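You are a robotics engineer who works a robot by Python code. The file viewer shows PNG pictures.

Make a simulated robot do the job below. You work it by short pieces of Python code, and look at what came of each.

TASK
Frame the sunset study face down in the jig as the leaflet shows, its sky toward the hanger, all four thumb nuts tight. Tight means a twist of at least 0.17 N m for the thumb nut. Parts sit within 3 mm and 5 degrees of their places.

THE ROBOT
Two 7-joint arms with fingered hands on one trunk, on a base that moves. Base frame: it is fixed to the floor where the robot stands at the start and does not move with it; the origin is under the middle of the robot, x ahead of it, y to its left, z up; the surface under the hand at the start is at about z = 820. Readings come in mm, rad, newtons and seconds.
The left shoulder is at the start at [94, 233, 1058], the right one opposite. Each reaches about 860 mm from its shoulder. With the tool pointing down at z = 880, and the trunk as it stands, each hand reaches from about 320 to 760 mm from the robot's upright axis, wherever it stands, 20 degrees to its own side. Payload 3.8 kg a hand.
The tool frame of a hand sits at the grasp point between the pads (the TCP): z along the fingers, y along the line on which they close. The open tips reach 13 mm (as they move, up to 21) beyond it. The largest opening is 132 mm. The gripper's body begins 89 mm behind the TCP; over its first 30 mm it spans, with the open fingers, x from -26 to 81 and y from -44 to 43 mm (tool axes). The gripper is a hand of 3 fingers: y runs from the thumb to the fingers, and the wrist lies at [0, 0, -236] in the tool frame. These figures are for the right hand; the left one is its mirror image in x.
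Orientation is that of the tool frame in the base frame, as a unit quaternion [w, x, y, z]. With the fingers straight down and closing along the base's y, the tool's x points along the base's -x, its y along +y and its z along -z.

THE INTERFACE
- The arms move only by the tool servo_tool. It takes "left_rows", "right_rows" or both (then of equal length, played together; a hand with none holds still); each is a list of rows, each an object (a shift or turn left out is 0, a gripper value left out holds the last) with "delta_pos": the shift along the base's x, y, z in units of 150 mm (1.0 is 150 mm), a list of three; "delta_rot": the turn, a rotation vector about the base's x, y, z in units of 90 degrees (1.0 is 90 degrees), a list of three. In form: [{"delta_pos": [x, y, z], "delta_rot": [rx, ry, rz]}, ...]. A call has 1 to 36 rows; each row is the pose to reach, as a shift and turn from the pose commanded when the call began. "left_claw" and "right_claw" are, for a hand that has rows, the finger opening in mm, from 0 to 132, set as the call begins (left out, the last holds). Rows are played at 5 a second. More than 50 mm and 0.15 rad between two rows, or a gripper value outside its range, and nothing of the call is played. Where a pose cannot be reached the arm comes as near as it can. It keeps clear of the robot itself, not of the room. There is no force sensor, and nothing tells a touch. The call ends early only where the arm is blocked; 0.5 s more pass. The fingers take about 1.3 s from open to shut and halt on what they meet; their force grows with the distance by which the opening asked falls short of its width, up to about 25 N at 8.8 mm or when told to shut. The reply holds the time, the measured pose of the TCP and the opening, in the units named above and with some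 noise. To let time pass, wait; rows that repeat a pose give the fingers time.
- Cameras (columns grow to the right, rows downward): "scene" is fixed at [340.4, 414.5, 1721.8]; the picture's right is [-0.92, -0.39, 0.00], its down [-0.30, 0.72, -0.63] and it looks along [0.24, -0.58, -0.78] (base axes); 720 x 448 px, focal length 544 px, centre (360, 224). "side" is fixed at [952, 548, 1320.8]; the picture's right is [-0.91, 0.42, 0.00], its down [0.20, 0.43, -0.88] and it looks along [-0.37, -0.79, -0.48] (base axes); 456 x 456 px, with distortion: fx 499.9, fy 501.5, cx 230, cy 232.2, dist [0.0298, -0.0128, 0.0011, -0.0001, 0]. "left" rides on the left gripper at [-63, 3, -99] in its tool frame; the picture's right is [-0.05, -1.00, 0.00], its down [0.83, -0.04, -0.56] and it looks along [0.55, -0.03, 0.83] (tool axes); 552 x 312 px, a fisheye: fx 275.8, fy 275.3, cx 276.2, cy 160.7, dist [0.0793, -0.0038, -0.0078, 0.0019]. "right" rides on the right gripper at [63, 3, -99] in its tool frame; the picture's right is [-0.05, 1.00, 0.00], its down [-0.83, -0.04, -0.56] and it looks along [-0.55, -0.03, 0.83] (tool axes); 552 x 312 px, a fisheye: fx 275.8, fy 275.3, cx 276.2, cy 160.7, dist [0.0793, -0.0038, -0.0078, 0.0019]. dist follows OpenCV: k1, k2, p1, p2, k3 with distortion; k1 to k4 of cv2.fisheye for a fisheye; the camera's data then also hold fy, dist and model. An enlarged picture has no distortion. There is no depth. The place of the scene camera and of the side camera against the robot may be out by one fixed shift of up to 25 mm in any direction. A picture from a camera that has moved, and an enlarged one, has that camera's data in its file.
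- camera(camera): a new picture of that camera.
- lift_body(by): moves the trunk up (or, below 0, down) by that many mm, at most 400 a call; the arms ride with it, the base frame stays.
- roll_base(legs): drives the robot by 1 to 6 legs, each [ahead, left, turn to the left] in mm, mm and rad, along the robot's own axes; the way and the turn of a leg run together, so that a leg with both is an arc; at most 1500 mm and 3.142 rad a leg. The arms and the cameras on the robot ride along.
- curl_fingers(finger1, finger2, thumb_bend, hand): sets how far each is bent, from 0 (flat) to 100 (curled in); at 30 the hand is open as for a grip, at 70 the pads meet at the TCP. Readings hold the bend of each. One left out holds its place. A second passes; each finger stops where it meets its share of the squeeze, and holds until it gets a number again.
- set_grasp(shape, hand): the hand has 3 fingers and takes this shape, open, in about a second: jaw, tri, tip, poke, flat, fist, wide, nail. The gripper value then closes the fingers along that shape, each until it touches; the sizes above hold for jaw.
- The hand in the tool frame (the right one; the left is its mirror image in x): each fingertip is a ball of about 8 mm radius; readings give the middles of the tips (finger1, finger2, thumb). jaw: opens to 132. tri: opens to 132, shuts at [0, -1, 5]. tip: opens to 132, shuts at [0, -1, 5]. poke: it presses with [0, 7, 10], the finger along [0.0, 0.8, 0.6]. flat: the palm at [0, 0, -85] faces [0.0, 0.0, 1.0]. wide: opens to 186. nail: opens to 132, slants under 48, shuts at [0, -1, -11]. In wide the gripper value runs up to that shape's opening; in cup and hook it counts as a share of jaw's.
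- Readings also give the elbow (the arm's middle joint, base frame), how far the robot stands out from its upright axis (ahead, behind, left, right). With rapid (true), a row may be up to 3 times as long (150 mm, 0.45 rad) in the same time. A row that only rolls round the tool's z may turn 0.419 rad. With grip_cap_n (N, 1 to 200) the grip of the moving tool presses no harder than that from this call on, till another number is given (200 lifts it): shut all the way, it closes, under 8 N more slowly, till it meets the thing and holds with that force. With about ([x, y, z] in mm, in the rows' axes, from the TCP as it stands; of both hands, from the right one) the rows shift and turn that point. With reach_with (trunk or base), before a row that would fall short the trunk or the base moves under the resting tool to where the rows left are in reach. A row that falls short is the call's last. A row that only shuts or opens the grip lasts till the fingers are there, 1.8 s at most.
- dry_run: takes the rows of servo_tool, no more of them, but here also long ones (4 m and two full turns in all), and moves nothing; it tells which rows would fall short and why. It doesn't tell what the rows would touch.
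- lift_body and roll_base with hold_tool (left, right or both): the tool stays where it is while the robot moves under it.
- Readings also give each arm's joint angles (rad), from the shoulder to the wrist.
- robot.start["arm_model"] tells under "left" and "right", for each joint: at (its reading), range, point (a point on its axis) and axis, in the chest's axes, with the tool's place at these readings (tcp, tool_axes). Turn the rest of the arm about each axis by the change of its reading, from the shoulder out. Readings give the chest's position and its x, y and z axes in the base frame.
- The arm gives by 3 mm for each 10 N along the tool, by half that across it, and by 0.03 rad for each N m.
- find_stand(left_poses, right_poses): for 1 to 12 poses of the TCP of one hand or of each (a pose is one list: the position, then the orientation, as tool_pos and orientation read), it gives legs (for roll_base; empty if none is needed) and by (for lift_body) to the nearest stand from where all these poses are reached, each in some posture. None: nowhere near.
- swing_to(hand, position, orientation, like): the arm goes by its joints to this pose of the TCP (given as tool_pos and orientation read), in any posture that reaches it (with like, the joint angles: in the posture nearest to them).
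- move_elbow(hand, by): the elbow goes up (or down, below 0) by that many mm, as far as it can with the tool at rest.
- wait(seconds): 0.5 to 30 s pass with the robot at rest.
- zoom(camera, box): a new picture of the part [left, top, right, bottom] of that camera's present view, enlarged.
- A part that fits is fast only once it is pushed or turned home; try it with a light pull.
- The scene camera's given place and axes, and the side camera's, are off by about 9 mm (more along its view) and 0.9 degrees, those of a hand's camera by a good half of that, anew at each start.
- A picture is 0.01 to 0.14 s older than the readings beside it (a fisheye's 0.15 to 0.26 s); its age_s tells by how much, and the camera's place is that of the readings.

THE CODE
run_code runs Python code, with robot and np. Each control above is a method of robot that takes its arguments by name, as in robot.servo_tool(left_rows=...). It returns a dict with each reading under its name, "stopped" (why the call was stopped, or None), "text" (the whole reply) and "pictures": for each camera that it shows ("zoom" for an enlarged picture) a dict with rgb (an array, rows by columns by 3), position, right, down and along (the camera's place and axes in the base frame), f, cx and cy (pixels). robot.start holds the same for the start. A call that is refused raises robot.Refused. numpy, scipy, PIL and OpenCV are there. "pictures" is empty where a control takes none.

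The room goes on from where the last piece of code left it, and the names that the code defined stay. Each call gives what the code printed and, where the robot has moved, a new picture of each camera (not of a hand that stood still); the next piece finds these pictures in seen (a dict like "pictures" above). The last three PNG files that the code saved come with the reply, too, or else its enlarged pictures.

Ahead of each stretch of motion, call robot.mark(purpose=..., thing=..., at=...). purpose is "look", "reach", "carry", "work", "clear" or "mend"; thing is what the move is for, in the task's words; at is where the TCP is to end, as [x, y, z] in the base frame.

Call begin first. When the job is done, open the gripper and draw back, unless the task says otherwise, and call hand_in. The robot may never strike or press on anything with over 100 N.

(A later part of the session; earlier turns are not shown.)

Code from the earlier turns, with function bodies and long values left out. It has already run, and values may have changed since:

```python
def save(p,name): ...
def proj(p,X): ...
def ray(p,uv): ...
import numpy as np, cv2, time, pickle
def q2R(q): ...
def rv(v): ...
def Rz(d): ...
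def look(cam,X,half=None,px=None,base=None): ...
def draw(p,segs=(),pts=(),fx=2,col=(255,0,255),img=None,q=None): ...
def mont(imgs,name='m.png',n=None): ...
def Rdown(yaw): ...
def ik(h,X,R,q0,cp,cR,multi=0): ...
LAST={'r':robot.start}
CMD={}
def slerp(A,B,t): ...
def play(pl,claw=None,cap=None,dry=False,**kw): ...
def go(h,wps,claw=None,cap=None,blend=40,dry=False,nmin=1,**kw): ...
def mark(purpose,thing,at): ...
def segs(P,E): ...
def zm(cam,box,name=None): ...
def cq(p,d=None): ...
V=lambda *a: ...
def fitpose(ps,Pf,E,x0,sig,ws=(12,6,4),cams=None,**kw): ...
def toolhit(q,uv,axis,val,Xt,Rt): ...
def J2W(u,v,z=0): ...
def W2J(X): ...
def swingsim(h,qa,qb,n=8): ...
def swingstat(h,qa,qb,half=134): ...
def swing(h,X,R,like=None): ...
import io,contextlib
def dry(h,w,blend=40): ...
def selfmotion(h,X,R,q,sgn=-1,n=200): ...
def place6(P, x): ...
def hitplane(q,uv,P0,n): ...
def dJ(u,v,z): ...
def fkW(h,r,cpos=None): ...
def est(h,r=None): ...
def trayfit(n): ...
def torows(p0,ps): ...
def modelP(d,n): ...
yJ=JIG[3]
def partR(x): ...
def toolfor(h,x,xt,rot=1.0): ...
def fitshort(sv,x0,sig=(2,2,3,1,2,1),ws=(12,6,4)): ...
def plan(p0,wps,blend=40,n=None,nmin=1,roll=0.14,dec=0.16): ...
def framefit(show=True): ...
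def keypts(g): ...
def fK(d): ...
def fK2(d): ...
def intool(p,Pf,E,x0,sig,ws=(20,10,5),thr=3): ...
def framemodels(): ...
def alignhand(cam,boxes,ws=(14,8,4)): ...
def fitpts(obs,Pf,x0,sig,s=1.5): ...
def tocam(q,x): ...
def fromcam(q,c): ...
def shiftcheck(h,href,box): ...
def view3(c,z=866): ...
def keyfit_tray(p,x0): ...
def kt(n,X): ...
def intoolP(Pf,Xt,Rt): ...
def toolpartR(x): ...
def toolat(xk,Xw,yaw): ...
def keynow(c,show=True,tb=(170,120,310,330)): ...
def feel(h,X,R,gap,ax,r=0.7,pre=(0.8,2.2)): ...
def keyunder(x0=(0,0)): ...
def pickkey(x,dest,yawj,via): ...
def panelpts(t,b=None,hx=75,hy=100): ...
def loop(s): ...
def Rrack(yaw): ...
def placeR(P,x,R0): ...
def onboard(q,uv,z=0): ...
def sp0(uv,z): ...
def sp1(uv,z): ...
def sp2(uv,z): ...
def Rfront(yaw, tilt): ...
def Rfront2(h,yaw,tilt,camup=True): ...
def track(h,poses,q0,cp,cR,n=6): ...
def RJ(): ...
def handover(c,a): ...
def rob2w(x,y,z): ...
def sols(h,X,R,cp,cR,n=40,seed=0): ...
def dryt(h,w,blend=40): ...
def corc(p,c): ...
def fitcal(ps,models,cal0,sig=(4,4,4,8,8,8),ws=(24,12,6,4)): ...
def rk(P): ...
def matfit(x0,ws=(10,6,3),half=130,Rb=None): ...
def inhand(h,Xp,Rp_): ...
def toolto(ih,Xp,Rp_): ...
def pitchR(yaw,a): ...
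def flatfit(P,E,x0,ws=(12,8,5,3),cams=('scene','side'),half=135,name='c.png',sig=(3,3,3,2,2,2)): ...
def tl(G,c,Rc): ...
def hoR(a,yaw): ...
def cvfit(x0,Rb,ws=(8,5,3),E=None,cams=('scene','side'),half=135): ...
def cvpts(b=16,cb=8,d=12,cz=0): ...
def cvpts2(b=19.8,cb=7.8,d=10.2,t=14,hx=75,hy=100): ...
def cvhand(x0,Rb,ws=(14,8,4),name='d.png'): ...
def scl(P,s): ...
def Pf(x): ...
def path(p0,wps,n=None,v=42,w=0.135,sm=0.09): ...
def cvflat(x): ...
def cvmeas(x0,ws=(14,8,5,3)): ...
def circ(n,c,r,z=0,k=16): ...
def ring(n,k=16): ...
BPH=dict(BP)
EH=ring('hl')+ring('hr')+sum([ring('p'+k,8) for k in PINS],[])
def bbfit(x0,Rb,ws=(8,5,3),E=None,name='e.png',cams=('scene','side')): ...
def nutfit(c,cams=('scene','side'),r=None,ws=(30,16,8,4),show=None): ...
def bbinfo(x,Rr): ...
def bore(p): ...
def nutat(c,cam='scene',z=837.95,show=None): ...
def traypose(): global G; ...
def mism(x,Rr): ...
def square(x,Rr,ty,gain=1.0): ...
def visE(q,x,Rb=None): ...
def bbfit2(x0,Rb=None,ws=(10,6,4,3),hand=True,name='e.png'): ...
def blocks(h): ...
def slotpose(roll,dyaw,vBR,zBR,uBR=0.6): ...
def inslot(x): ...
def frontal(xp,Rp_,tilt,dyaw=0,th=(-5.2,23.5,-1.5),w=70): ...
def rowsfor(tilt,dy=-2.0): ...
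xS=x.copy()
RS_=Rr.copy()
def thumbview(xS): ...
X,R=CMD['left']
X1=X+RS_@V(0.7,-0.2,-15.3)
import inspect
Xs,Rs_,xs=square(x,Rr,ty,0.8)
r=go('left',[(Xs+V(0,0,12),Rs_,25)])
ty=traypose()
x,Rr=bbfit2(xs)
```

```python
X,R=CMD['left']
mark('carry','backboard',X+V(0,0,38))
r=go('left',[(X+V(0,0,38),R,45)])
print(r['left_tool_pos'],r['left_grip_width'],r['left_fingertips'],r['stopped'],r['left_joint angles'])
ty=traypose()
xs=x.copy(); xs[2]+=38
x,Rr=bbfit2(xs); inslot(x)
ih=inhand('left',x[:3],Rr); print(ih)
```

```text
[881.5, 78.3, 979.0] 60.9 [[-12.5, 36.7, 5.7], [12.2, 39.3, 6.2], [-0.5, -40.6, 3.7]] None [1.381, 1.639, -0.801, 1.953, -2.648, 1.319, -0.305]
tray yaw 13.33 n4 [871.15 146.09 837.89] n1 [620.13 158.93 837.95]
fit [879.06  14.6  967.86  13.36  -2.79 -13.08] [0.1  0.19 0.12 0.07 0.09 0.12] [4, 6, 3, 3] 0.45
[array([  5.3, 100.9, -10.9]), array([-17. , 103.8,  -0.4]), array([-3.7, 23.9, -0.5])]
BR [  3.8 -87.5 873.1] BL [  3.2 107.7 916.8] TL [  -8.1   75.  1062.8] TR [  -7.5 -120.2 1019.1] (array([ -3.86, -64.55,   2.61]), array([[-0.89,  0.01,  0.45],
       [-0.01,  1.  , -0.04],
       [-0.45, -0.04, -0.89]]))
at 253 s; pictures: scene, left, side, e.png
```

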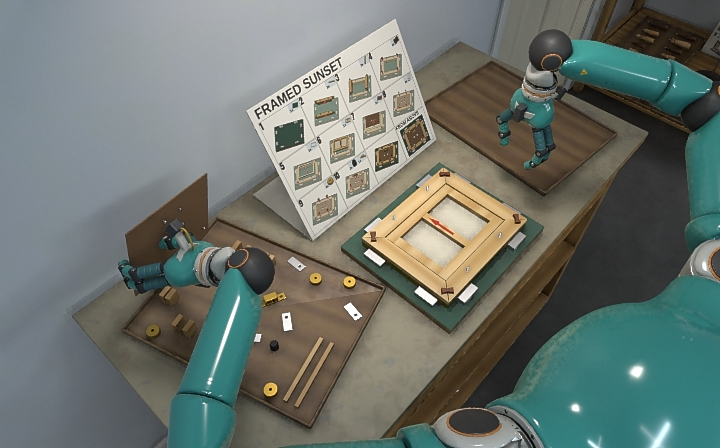

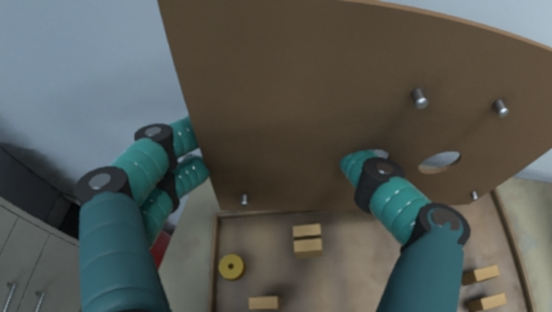

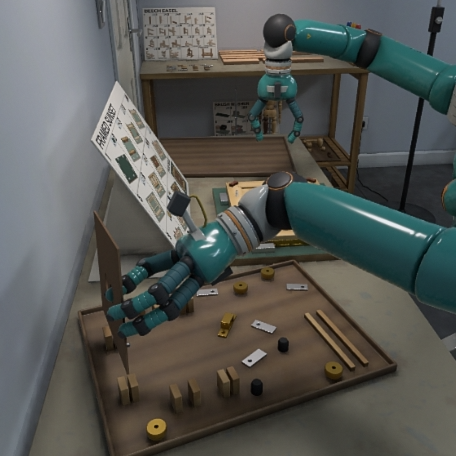

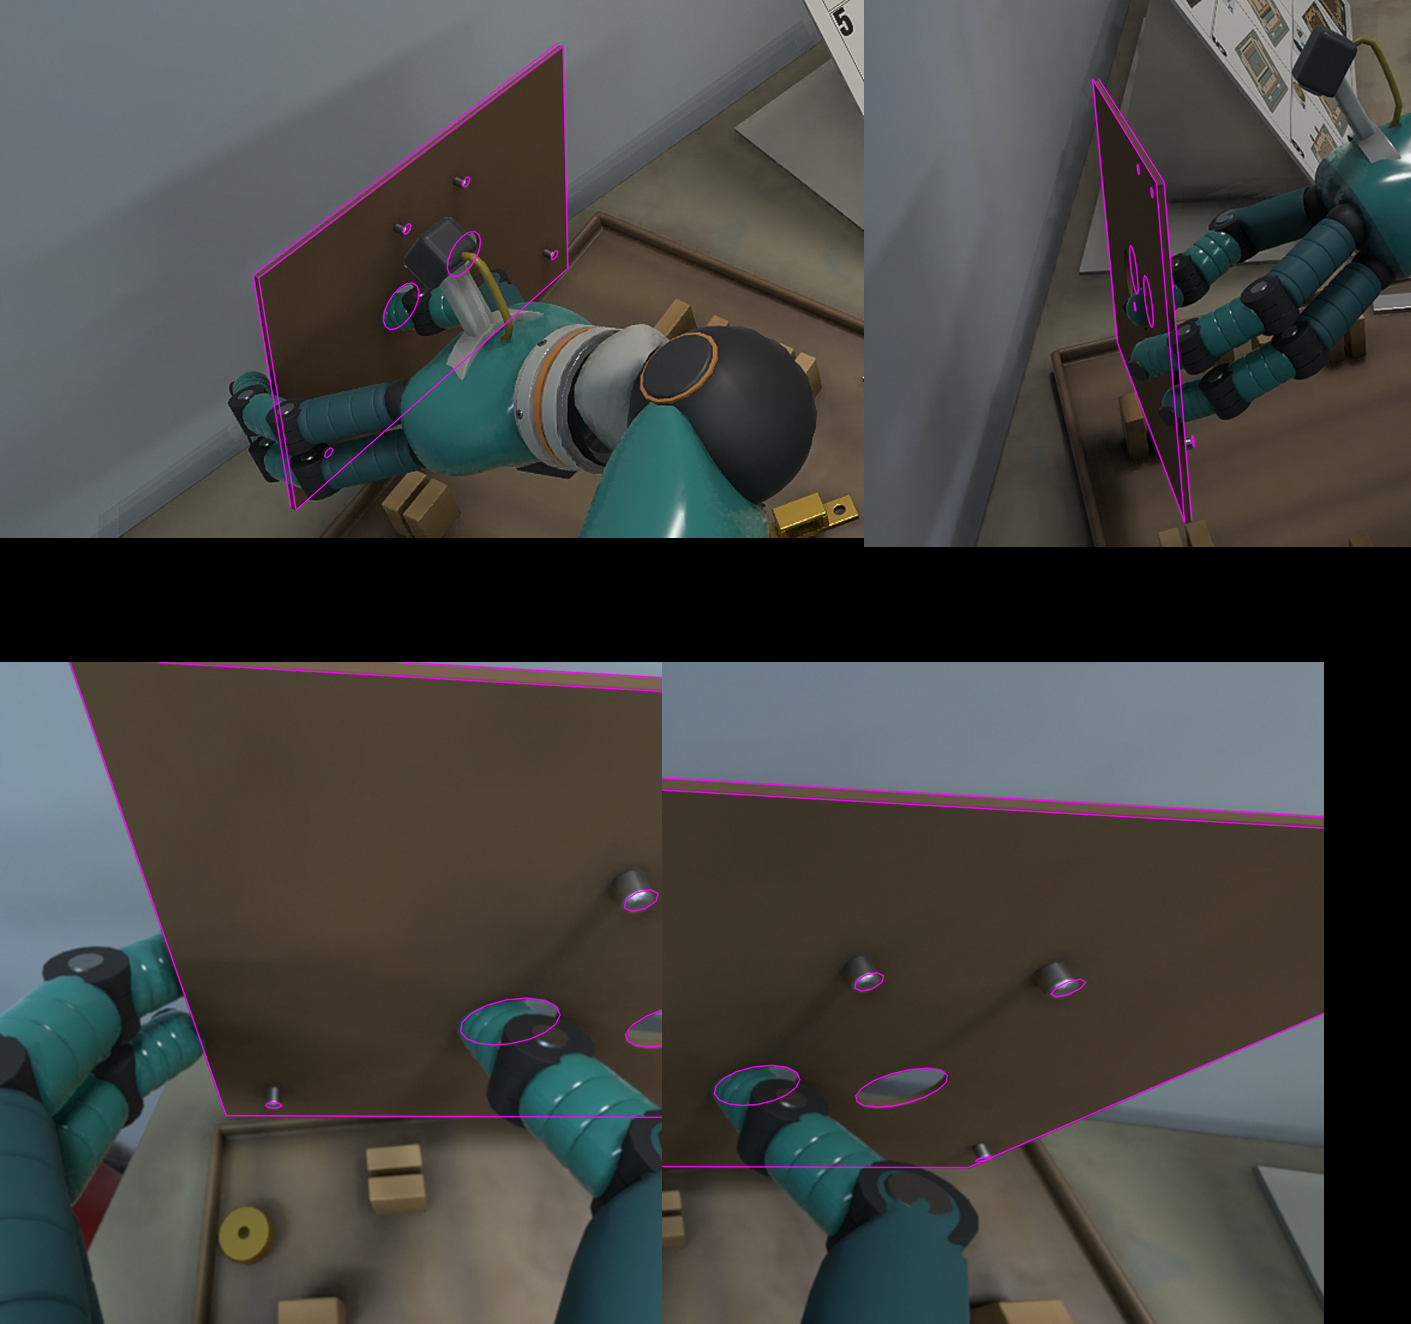

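```python
def hinge(a,h,dv=0,du=0,yaw=0):
    "board pose: right bottom edge h above the canvas, left edge raised by a degrees"
    R=RJ()@rv([0,0,np.radians(yaw)])@rv([np.radians(a),0,0]); e=J2W(du,-100+dv,859.7+h); return e-R@V(0,-100,-3),R
print(np.round(RJ(),2), np.round(pitchR(yJ,90),2))
Xb,Rb_=hinge(5,25); print(Xb,toolto(ih,Xb,Rb_))
X,R=CMD['left']
T3=toolto(ih,Xb,Rb_)
def via(u,v,z,f): 
    Rv=slerp(Rr,Rb_,f); return toolto(ih,J2W(u,v,z),Rv)
print(W2J(x[:3]))
w=[via(210,400,975,0.3),via(100,300,950,0.7),via(10,120,925,1.0),T3]
print([ (np.round(W2J(a[0]),0)) for a in w])
rows=path(CMD['left'],w); print(len(rows))
with contextlib.redirect_stdout(io.StringIO()): rr=play({'left':rows},dry=True)
print(rr['text'][:900])
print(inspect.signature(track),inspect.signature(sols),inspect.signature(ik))
# clearance of board corners to leaflet and tray
for Xt,Rt in rows[::2]:
    Xp=Xt+Rt@ih[0]; Rp=Rt@ih[1]
    C=np.array([W2J(Xp+Rp@V(a,b,0)) for a in(-75,75) for b in(-100,100)])
    print(np.round(C,0).tolist(), np.round(W2J(Xt+Rt@V(0,0,-236)),0))
```

```text
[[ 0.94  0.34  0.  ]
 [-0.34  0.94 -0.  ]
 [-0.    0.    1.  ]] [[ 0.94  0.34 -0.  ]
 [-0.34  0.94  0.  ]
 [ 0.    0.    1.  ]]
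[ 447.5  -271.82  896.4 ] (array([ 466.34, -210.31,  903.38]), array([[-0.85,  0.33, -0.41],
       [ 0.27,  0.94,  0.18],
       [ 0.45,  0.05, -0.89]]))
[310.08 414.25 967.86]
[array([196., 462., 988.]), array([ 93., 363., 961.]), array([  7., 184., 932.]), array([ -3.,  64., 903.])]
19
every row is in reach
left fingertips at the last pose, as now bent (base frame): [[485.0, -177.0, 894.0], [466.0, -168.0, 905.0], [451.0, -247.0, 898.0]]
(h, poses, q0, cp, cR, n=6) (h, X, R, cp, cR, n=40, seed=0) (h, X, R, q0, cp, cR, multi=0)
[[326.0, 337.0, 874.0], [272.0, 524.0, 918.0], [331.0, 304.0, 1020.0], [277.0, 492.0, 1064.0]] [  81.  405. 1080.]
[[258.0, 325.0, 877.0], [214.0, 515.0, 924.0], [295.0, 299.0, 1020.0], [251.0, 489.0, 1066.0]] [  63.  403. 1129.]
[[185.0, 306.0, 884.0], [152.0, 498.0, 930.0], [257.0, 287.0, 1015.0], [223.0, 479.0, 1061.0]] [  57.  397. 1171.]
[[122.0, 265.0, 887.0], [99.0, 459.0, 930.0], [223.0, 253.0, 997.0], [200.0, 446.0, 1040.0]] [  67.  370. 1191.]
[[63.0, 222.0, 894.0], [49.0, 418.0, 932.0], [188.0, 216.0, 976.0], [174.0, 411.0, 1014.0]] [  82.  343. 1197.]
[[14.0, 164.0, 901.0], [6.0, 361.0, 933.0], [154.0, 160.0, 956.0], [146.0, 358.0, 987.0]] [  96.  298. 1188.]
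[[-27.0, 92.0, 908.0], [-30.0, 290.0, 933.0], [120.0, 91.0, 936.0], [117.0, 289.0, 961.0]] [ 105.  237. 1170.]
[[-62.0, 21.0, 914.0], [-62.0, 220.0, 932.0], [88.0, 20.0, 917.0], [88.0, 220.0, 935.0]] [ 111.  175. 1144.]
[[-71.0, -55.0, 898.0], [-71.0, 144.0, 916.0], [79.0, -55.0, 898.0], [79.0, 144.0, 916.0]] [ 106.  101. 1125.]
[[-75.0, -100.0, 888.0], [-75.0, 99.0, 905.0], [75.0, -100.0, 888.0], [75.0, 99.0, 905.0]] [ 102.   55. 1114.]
at 253 s; pictures: scene, side
```

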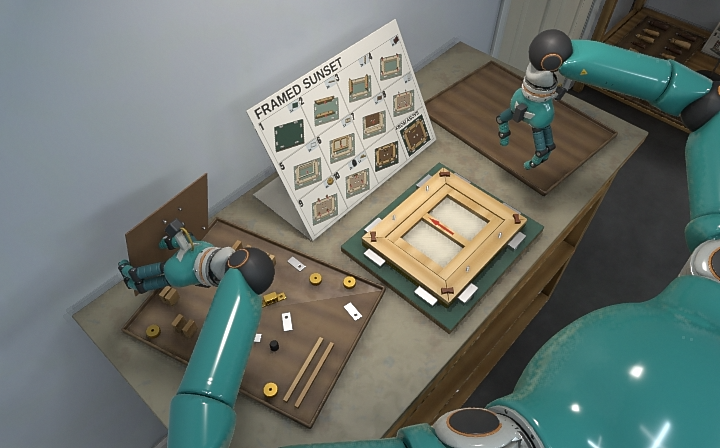

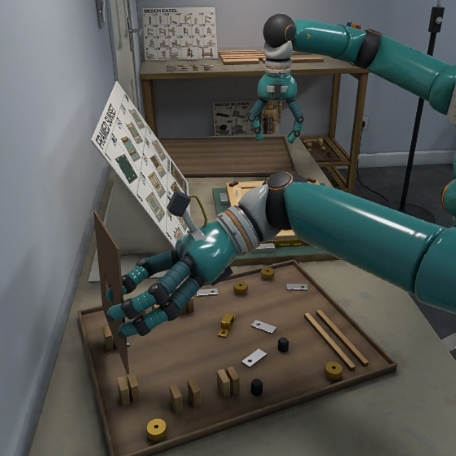

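```python
mark('carry','backboard',T3[0])
rows=path(CMD['left'],w[:2],n=14)
r=play({'left':rows})
print(r['left_tool_pos'],r['left_grip_width'],r['left_fingertips'],r['stopped'],r['left_joint angles'])
Xt,Rt=np.array(r['left_tool_pos']),q2R(r['left_orientation'])
Rb=Rt@ih[1]; x2,R2=bbfit2(np.r_[Xt+Rt@ih[0],0,0,0],Rb)
print(inhand('left',x2[:3],R2))
```

```text
[655.8, 40.4, 962.3] 60.9 [[-12.3, 36.8, 4.7], [12.2, 39.3, 6.2], [-0.5, -40.6, 3.7]] None [1.948, 1.484, -1.038, 1.829, -1.386, 1.918, -0.422]
fit [642.92 -22.36 948.61   1.72  -0.25   0.17] [0.13 0.2  0.22 0.08 0.11 0.13] [4, 6, 2, 3] 0.76
[array([  4.9, 101.4,  -9.7]), array([-17.7, 104.4,  -0.2]), array([-4.6, 24.6,  2.1])]
(array([ -6.17, -65.02,   5.13]), array([[-0.89,  0.03,  0.45],
       [-0.01,  1.  , -0.07],
       [-0.45, -0.07, -0.89]]))
at 256 s; pictures: scene, left, side, e.png
```

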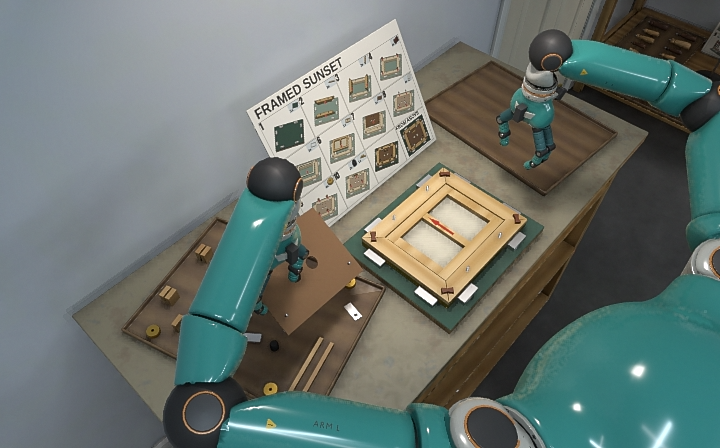

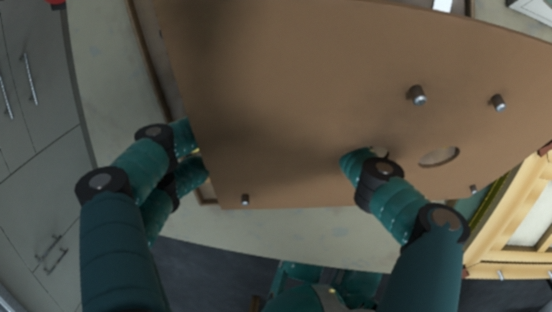

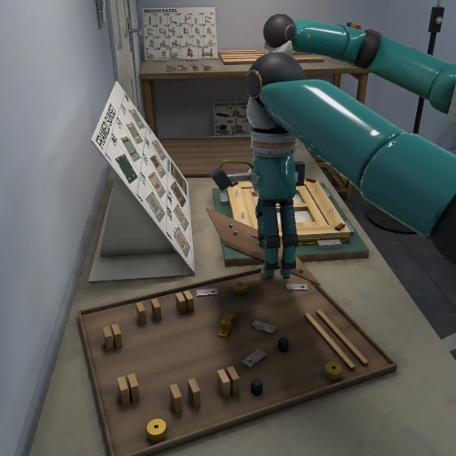

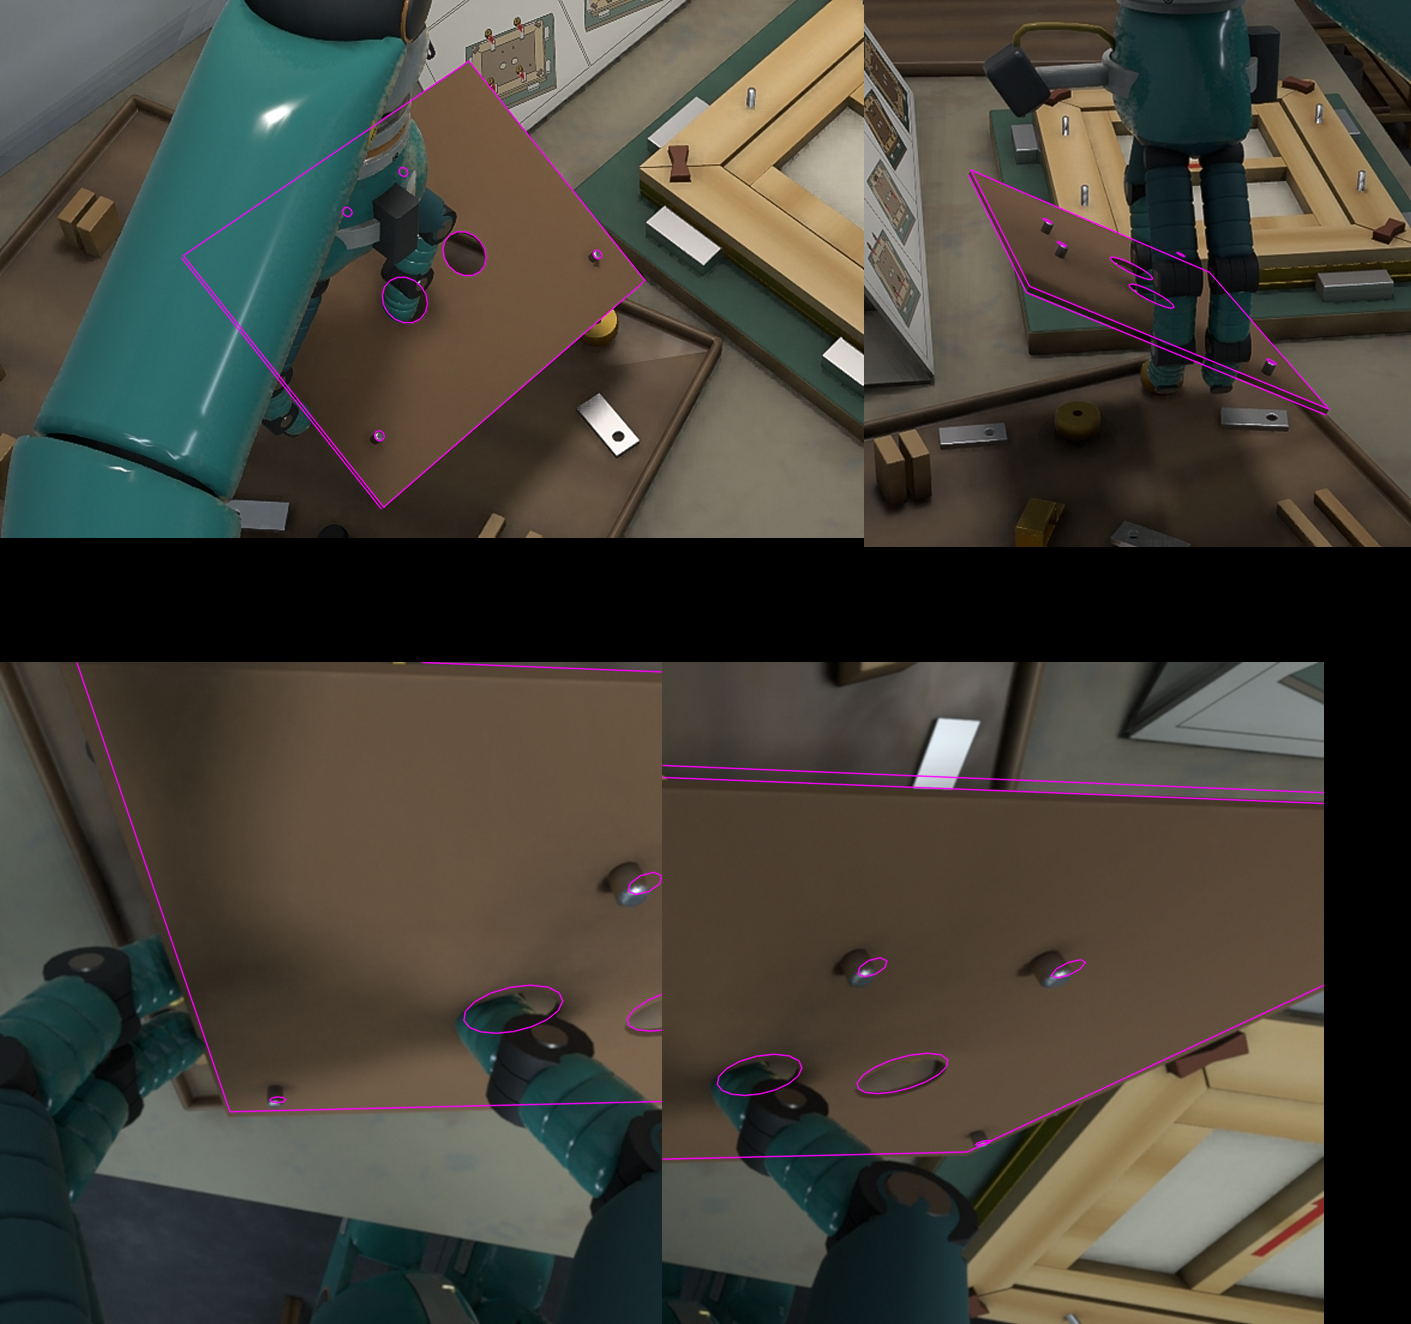

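```python
ih2=inhand('left',x2[:3],R2)
ihm=((ih[0]*0.3+ih2[0]*0.7),slerp(ih[1],ih2[1],0.8))
Xb,Rb_=hinge(4.5,16)
T3=toolto(ihm,Xb,Rb_); T2=toolto(ihm,J2W(8,100,915),Rb_)
mark('carry','backboard',T3[0])
rows=path(CMD['left'],[T2,T3],n=11)
r=play({'left':rows})
print(r['left_tool_pos'],r['left_grip_width'],r['left_fingertips'],r['stopped'],r['left_joint angles'])
Xt,Rt=np.array(r['left_tool_pos']),q2R(r['left_orientation'])
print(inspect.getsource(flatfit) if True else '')
```

```text
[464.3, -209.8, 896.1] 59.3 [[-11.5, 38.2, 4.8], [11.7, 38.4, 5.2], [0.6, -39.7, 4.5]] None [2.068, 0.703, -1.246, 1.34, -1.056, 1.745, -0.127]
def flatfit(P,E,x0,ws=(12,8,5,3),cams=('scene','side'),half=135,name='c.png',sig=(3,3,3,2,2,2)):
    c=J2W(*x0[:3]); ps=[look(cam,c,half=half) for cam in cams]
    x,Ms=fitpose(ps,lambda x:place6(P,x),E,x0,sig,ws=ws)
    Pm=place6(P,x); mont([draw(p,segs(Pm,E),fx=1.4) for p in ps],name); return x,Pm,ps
at 259 s; pictures: scene, left, side
```

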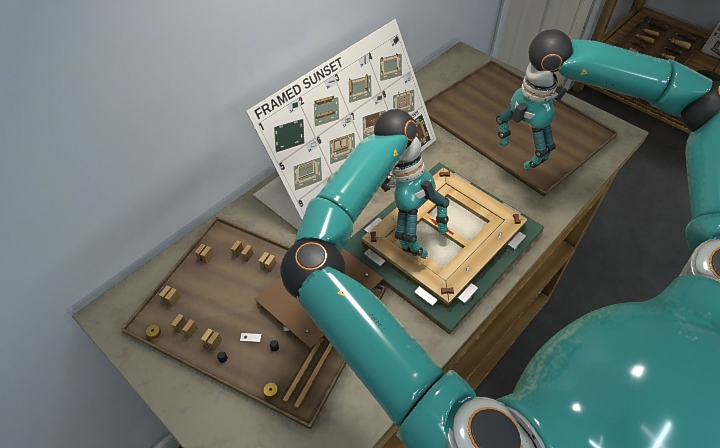

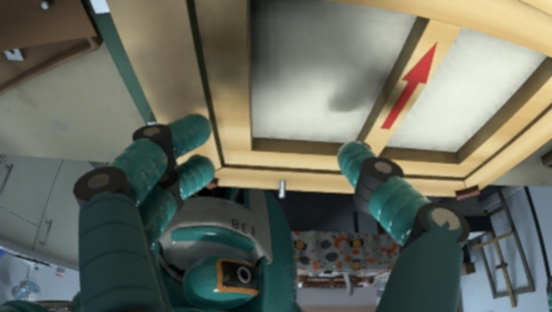

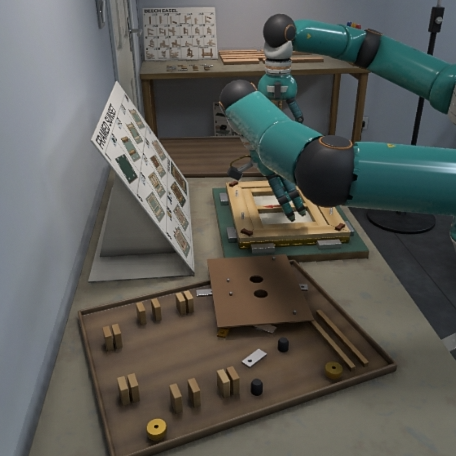

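```python
c=V(620,-40,840)
a=look('scene',c,half=150); b=look('side',c,half=150)
mont([draw(a,[],fx=1.3),draw(b,[],fx=1.8)],'a.png',n=2)
ty=traypose()
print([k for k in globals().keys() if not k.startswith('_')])
```

```text
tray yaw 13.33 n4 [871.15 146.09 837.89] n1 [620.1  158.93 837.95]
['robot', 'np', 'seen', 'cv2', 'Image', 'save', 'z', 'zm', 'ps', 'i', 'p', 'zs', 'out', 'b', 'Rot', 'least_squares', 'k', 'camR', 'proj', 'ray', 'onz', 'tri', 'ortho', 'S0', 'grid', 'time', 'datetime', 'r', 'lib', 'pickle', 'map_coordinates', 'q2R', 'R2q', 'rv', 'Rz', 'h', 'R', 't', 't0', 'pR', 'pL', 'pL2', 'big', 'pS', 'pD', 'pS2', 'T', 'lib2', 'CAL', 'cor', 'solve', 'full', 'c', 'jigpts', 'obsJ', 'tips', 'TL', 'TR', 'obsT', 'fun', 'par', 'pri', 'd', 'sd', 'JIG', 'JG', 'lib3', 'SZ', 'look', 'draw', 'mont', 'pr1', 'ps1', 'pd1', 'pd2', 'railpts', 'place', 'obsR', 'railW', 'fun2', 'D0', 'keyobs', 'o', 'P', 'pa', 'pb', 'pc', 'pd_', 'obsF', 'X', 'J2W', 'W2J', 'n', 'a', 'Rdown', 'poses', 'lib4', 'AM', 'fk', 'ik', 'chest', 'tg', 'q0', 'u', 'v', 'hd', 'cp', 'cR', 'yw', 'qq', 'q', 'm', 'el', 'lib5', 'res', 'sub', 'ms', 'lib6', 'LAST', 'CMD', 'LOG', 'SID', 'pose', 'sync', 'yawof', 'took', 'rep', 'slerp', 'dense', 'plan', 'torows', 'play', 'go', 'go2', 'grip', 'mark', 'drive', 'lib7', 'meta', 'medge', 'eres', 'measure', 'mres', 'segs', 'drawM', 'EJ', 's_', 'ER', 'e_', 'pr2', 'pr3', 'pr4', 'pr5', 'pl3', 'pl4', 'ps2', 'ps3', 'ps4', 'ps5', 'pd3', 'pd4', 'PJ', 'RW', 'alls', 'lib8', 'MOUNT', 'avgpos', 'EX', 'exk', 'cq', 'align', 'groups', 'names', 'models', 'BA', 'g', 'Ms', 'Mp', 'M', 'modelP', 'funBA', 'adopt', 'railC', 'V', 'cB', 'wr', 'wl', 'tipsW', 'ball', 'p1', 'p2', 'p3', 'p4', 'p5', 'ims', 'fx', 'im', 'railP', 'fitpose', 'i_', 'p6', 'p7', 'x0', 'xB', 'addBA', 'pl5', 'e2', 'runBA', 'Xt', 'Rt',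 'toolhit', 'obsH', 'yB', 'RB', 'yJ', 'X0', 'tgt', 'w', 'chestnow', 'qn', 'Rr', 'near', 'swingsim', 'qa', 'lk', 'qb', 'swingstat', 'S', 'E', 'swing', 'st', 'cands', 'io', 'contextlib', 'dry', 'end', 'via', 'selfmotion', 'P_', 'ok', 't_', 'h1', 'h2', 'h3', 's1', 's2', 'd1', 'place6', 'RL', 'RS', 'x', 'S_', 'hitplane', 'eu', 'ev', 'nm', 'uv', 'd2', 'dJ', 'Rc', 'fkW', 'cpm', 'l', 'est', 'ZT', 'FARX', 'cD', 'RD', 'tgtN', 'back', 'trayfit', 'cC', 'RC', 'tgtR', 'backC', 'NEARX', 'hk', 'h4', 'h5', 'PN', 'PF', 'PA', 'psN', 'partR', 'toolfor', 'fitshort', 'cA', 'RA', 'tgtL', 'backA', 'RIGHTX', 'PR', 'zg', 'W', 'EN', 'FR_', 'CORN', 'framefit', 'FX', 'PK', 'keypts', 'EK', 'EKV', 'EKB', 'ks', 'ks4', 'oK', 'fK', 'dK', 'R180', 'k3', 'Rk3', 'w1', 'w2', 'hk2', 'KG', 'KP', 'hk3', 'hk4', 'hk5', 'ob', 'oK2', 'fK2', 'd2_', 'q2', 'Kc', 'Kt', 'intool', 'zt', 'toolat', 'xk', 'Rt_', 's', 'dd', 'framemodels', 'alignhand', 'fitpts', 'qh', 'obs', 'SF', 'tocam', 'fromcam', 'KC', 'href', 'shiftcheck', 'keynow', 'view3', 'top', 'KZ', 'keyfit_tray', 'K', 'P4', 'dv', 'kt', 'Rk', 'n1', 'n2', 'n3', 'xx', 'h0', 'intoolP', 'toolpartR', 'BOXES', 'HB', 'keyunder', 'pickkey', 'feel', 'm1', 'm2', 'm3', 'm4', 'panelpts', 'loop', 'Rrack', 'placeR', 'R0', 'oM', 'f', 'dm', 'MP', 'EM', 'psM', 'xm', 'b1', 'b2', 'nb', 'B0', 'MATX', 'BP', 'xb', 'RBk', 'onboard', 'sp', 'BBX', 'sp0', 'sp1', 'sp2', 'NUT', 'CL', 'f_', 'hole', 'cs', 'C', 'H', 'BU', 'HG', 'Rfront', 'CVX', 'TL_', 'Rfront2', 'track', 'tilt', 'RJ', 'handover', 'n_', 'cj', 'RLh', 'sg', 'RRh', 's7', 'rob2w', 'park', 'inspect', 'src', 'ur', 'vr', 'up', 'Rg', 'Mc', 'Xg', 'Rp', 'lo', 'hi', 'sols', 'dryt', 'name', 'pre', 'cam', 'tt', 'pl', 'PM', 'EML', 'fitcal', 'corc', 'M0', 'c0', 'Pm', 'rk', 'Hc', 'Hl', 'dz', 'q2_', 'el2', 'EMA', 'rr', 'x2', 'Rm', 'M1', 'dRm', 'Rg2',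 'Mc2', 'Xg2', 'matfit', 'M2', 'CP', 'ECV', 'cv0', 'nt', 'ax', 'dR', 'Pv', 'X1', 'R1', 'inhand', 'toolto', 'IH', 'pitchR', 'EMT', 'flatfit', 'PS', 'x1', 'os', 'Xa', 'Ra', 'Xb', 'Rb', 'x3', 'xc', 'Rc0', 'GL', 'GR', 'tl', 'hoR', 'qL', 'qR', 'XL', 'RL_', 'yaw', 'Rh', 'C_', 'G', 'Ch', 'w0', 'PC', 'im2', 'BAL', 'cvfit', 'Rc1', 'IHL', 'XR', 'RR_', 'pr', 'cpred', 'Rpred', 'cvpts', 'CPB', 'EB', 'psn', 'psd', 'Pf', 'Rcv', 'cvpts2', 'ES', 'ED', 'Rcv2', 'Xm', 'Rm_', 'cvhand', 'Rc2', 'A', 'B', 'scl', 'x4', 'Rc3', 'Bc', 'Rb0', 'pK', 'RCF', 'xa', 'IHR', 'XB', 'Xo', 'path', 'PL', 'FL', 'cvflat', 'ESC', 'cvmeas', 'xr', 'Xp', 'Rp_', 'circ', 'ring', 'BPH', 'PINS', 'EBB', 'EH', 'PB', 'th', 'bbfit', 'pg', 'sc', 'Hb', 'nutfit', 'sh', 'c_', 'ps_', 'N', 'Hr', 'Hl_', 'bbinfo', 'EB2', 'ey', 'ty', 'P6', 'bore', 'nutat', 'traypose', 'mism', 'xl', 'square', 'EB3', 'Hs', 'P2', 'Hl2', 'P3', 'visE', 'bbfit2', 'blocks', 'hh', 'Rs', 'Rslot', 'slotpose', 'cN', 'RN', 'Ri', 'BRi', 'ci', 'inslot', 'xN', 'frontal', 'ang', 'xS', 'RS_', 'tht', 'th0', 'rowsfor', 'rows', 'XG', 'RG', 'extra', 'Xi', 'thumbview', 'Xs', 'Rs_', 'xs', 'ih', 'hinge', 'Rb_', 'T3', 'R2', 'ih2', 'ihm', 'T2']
at 259 s; pictures: a.png
```

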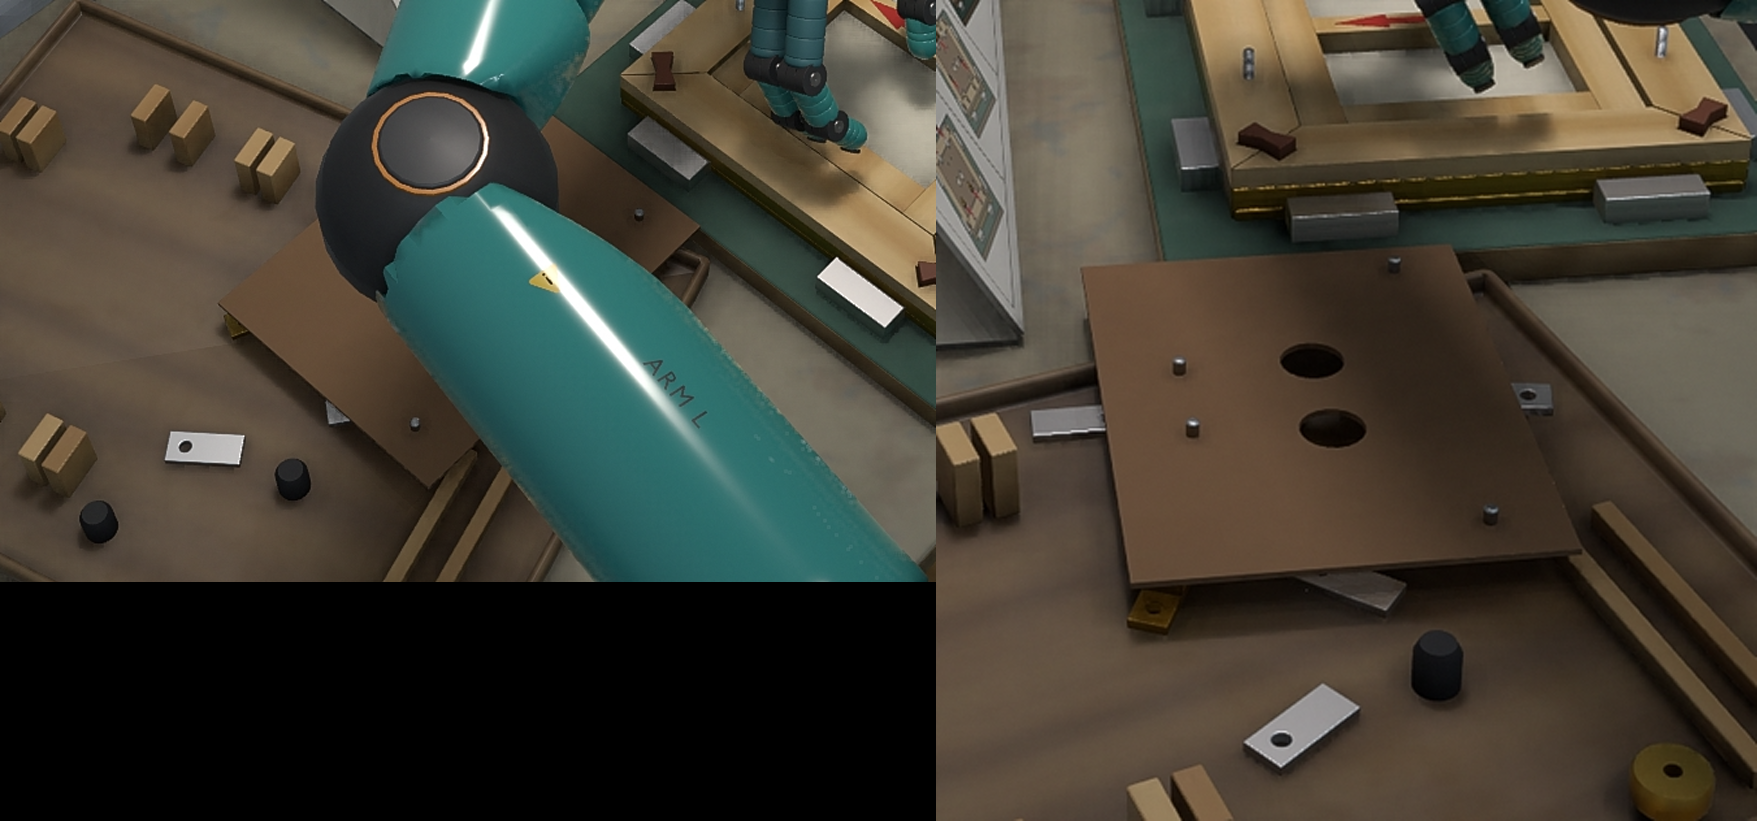

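```python
print({k:v for k,v in BPH.items() if len(k)<=3 and not k[-1].isdigit()})
qa,qb=cq(a),cq(b)
obs=[(qa,1.3,(0,0),{'TL':(219,304),'BL':(431,486),'BR':(700,228)}),(qb,1.8,(-936,0),{'TR':(1083,268),'BR':(1451,245),'BL':(1581,551),'TL':(1131,584)})]
Rf0=RJ()
res=fitpts(obs,lambda x:placeR(BPH,x,Rf0),np.r_[620,-40,842,0,0,0.],[50,50,20,10,10,20])
print(res)
```

```text
{'TL': array([ 75., 100.,   0.]), 'TLb': array([ 75., 100.,  -3.]), 'TR': array([  75., -100.,    0.]), 'TRb': array([  75., -100.,   -3.]), 'BL': array([-75., 100.,   0.]), 'BLb': array([-75., 100.,  -3.]), 'BR': array([ -75., -100.,    0.]), 'BRb': array([ -75., -100.,   -3.])}
fit [628.33 -53.45 840.68   0.92  -0.51   0.89] sd [0.32 0.53 0.53 0.19 0.27 0.15] res [ 0. -1. -1.  2.  1. -1. -1. -0.  0.  1.  1. -0. -0.  0.]
[628.33 -53.45 840.68   0.92  -0.51   0.89]
at 259 s; pictures: none, as the robot has not moved
```

```python
xf=res.copy(); Rf=Rf0@rv(np.radians(xf[3:]))
pb=look('side',xf[:3],half=125); 
Pf=lambda x:placeR(BPH,x,Rf0)
xf2,Ms=fitpose([pb,a],Pf,visE(cq(pb),xf,Rf0),xf,[1,1,1,1,1,1],ws=(5,3))
print(xf2)
X,R=np.array(LAST['r']['left_tool_pos']),q2R(LAST['r']['left_orientation'])
XR_=np.array(LAST['r']['right_tool_pos'])
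i1=look('side',XR_+V(0,0,40),half=80); i2=look('scene',XR_+V(0,0,40),half=80); i3=look('scene',X+V(0,0,20),half=70)
mont([draw(pb,segs(Pf(xf2),visE(cq(pb),xf,Rf0)+EH),fx=1.3),draw(i1,[],fx=1.3),draw(i2,[],fx=1.3),draw(i3,[],fx=1.3)],'a.png',n=2)
hl=zm('left',[50,80,520,312]); save(draw(hl,[],fx=2.4),'b.png') if False else mont([draw(hl,[],fx=2.4)],'b.png',n=1)
```

```text
fit [628.54 -53.11 841.64   0.99  -0.48   0.98] sd [0.15 0.25 0.25 0.09 0.16 0.08] n [6, 4] med 0.25
[628.54 -53.11 841.64   0.99  -0.48   0.98]
at 259 s; pictures: a.png, b.png
```

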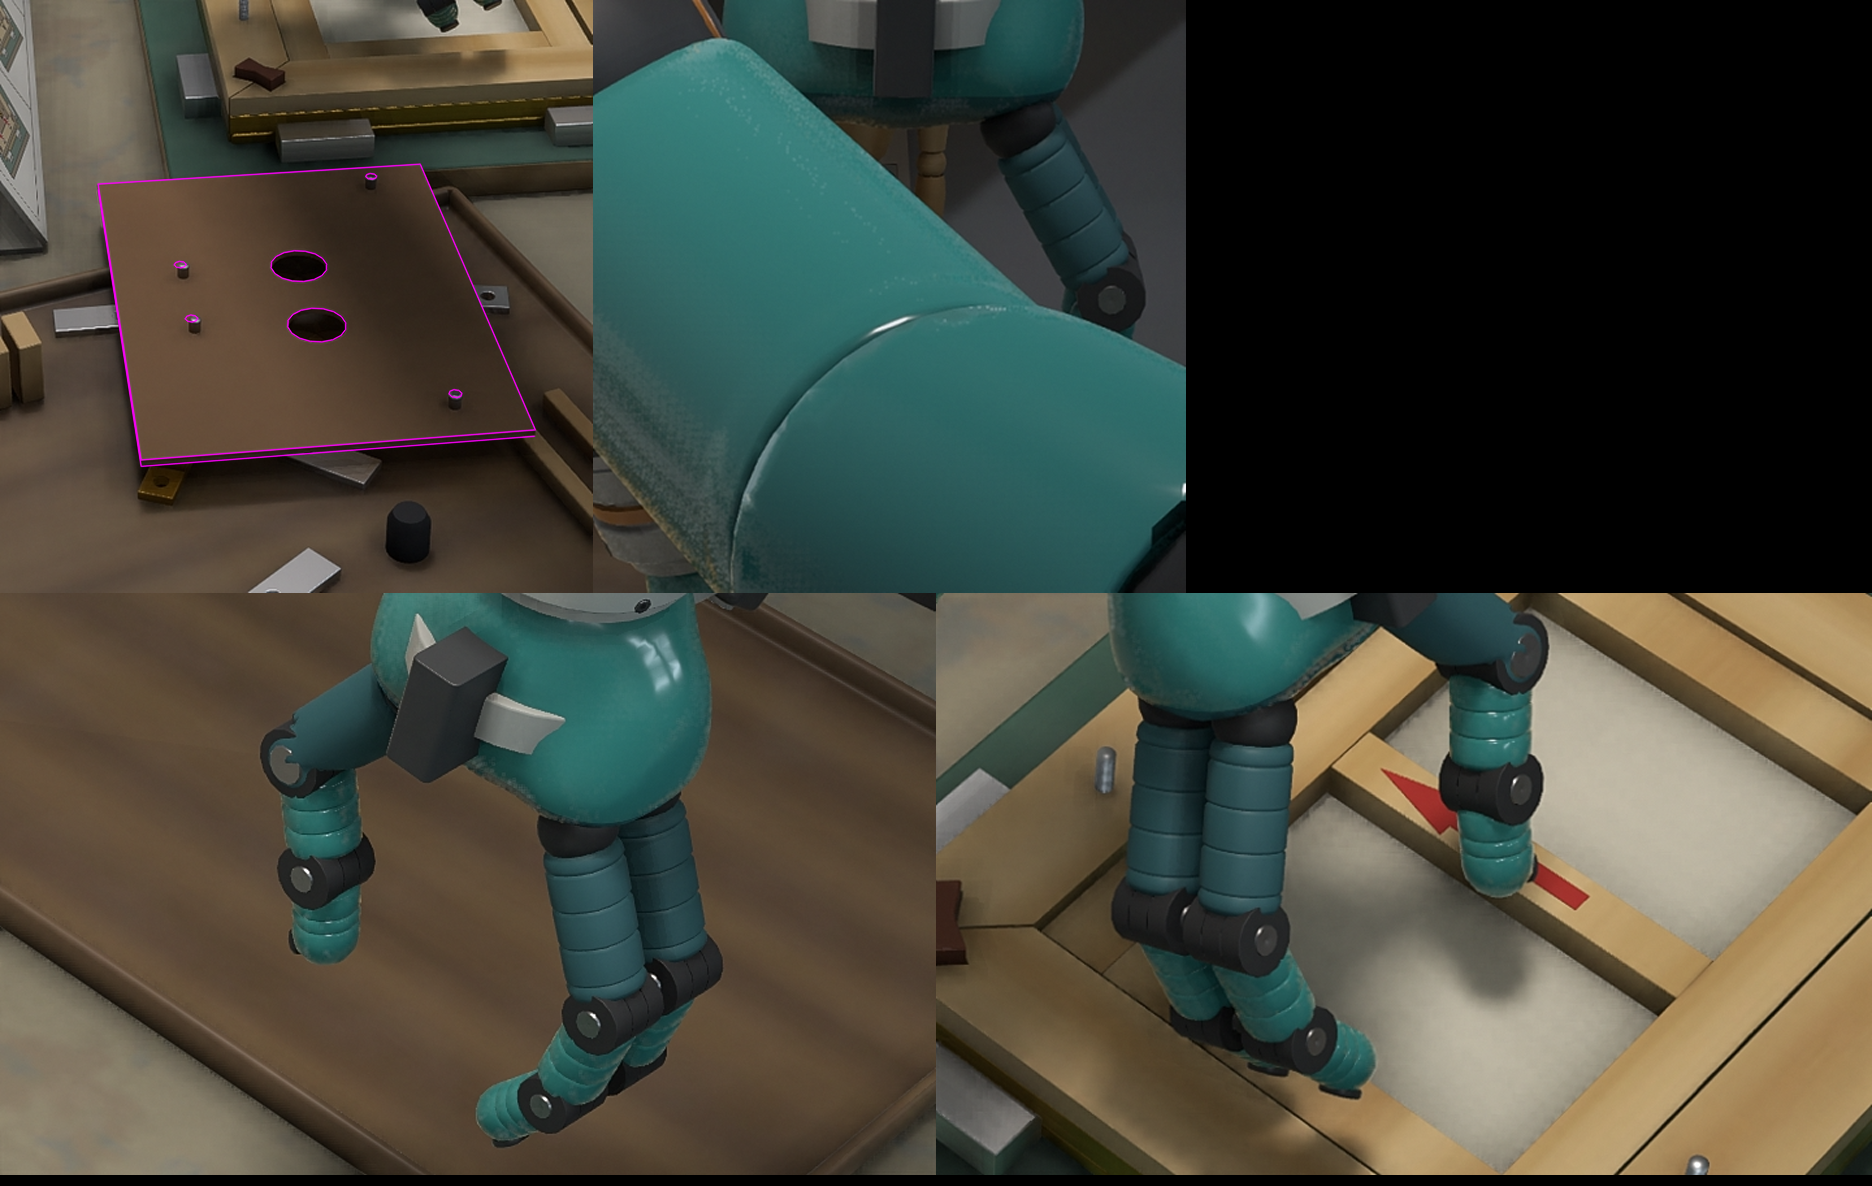

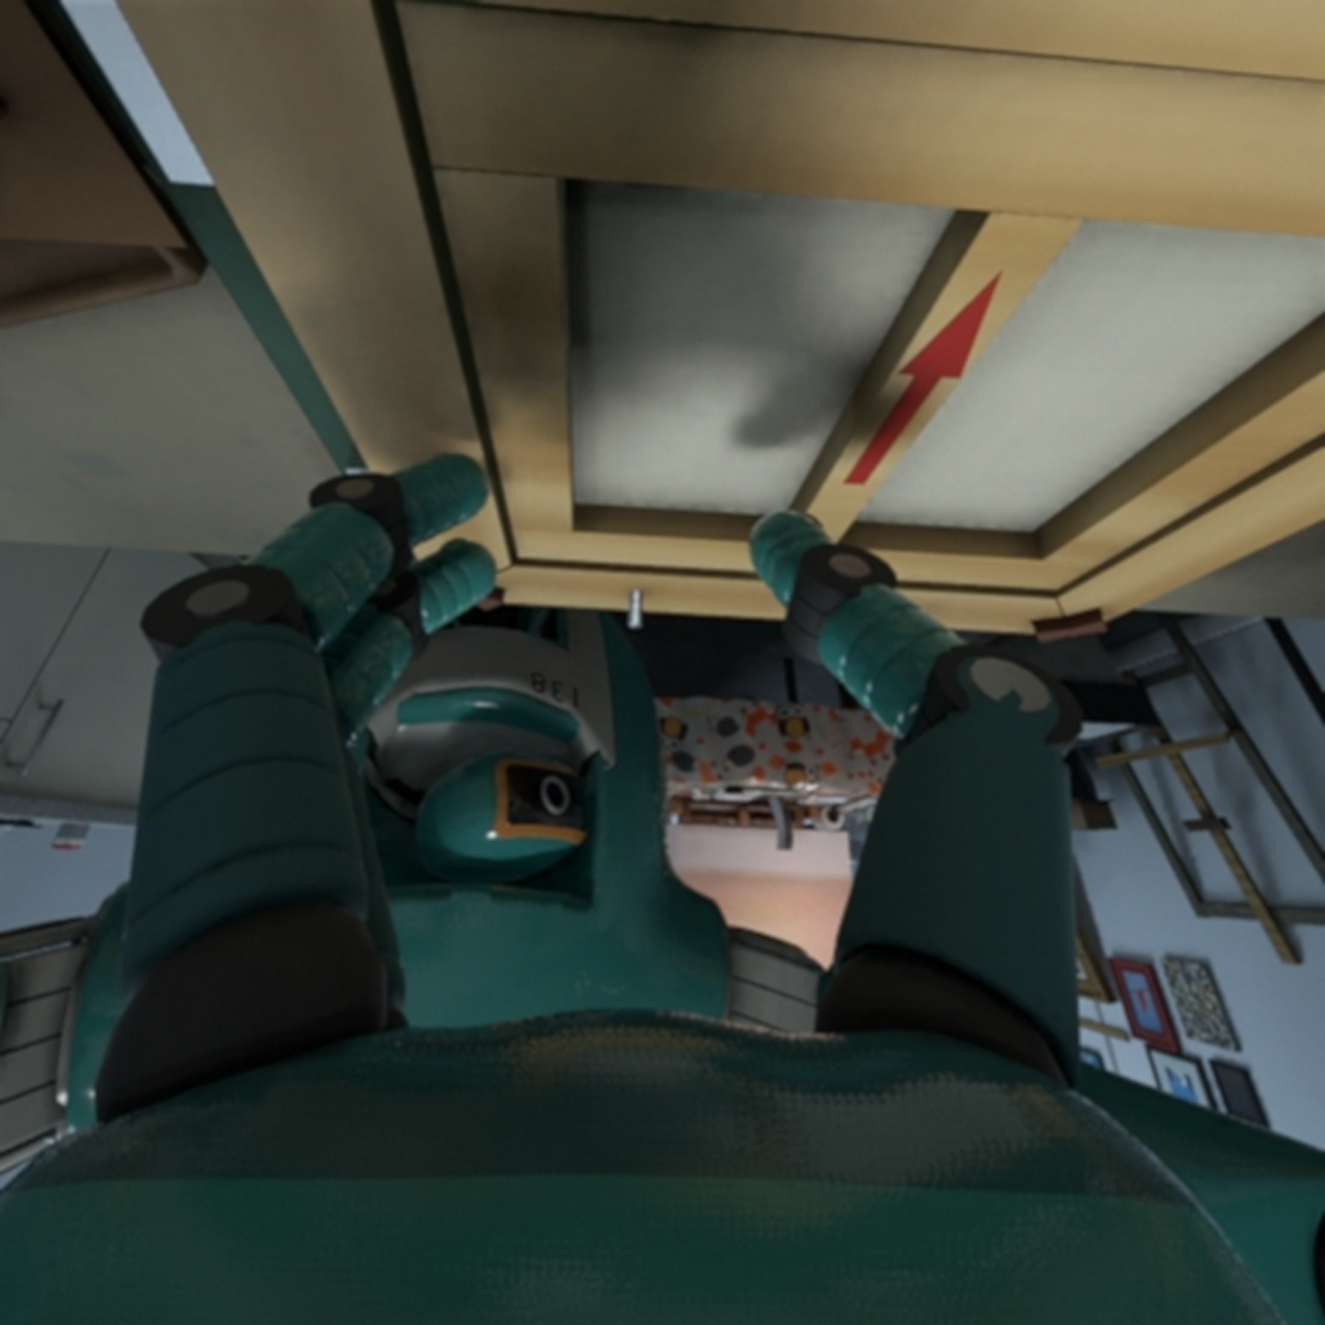

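```python
qh=cq(hl)
def tplane(q,uv,xp,X,R):
    o=np.array(q['position']) if 'position' in q else None
    return None
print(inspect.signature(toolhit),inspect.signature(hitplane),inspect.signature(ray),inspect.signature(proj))
def tx(q,uv,xp,X,R):
    d=ray(q,*uv) if len(inspect.signature(ray).parameters)>2 else ray(q,uv)
    if isinstance(d,tuple): o,d=d
    else: o=np.array(q['position'])
    o=R.T@(o-X); d=R.T@d; return o+d*(xp-o[0])/d[0]
for nm,uv,xp in [('f pip',(217,598),-23),('f dip',(354,488),-22),('f tip',(455,485),-12),('t mcp',(1010,685),-13),('t ip',(849,567),-11.5),('t tip',(785,545),0)]:
    print(nm,tx(qh,np.array(uv)/2.4,xp,X,R))
```

```text
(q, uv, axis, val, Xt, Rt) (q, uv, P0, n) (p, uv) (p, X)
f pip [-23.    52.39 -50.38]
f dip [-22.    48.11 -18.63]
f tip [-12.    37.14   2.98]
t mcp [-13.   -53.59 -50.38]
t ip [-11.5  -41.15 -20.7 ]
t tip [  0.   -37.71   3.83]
at 259 s; pictures: none, as the robot has not moved
```

```python
xf=xf2.copy(); Rf=Rf0@rv(np.radians(xf[3:]))
Rg=Rf@rv([np.radians(3),0,0])@Rdown(0)
# finger ball centres 1.5 below the top face; true tips about 1.8 further along +y than read
fb=V(0,43.2+1.8,5.0); Xg=xf[:3]+Rf@V(-4.8,110.4,-1.5)-Rg@fb
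print(Xg, Rf.T@(Xg+Rg@V(0,-45+1.8,4.1)-xf[:3]))
X,R=CMD['left']
w=[(X+V(15,40,25),slerp(R,Rg,0.25)),(Xg+V(-15,-25,60),Rg),(Xg+V(0,0,18),Rg)]
rows=path(CMD['left'],w,n=11)
with contextlib.redirect_stdout(io.StringIO()): rr=play({'left':rows},dry=True)
print(rr['text'][:100])
mark('mend','backboard',Xg)
r=play({'left':rows},{'left':71},cap=16)
print(r['left_tool_pos'],r['left_grip_width'],r['left_fingertips'],r['stopped'],r['left_joint angles'])
xq,Rq=bbfit2(xf,Rf0,ws=(5,4,3))
```

```text
[644.85  10.17 843.85] [-4.8  22.27 -5.22]
every row is in reach
left fingertips at the last pose, as now bent (base frame): [[668.0, 43.0, 859
[645.3, 11.0, 861.6] 71.1 [[-11.0, 43.3, 5.3], [12.5, 42.7, 5.0], [0.2, -45.0, 3.6]] None [1.88, 1.459, -1.258, 1.911, -1.452, 1.592, -0.387]
fit [628.7  -52.56 842.24   1.03  -0.33   0.92] [0.15 0.21 0.23 0.09 0.17 0.1 ] [5, 6, 2, 3] 0.64
[array([  6.3, 109.4,  15.2]), array([-17.2, 108.7,  15.4]), array([-4.6, 21.1, 12.3])]
at 261 s; pictures: scene, left, side, e.png
```

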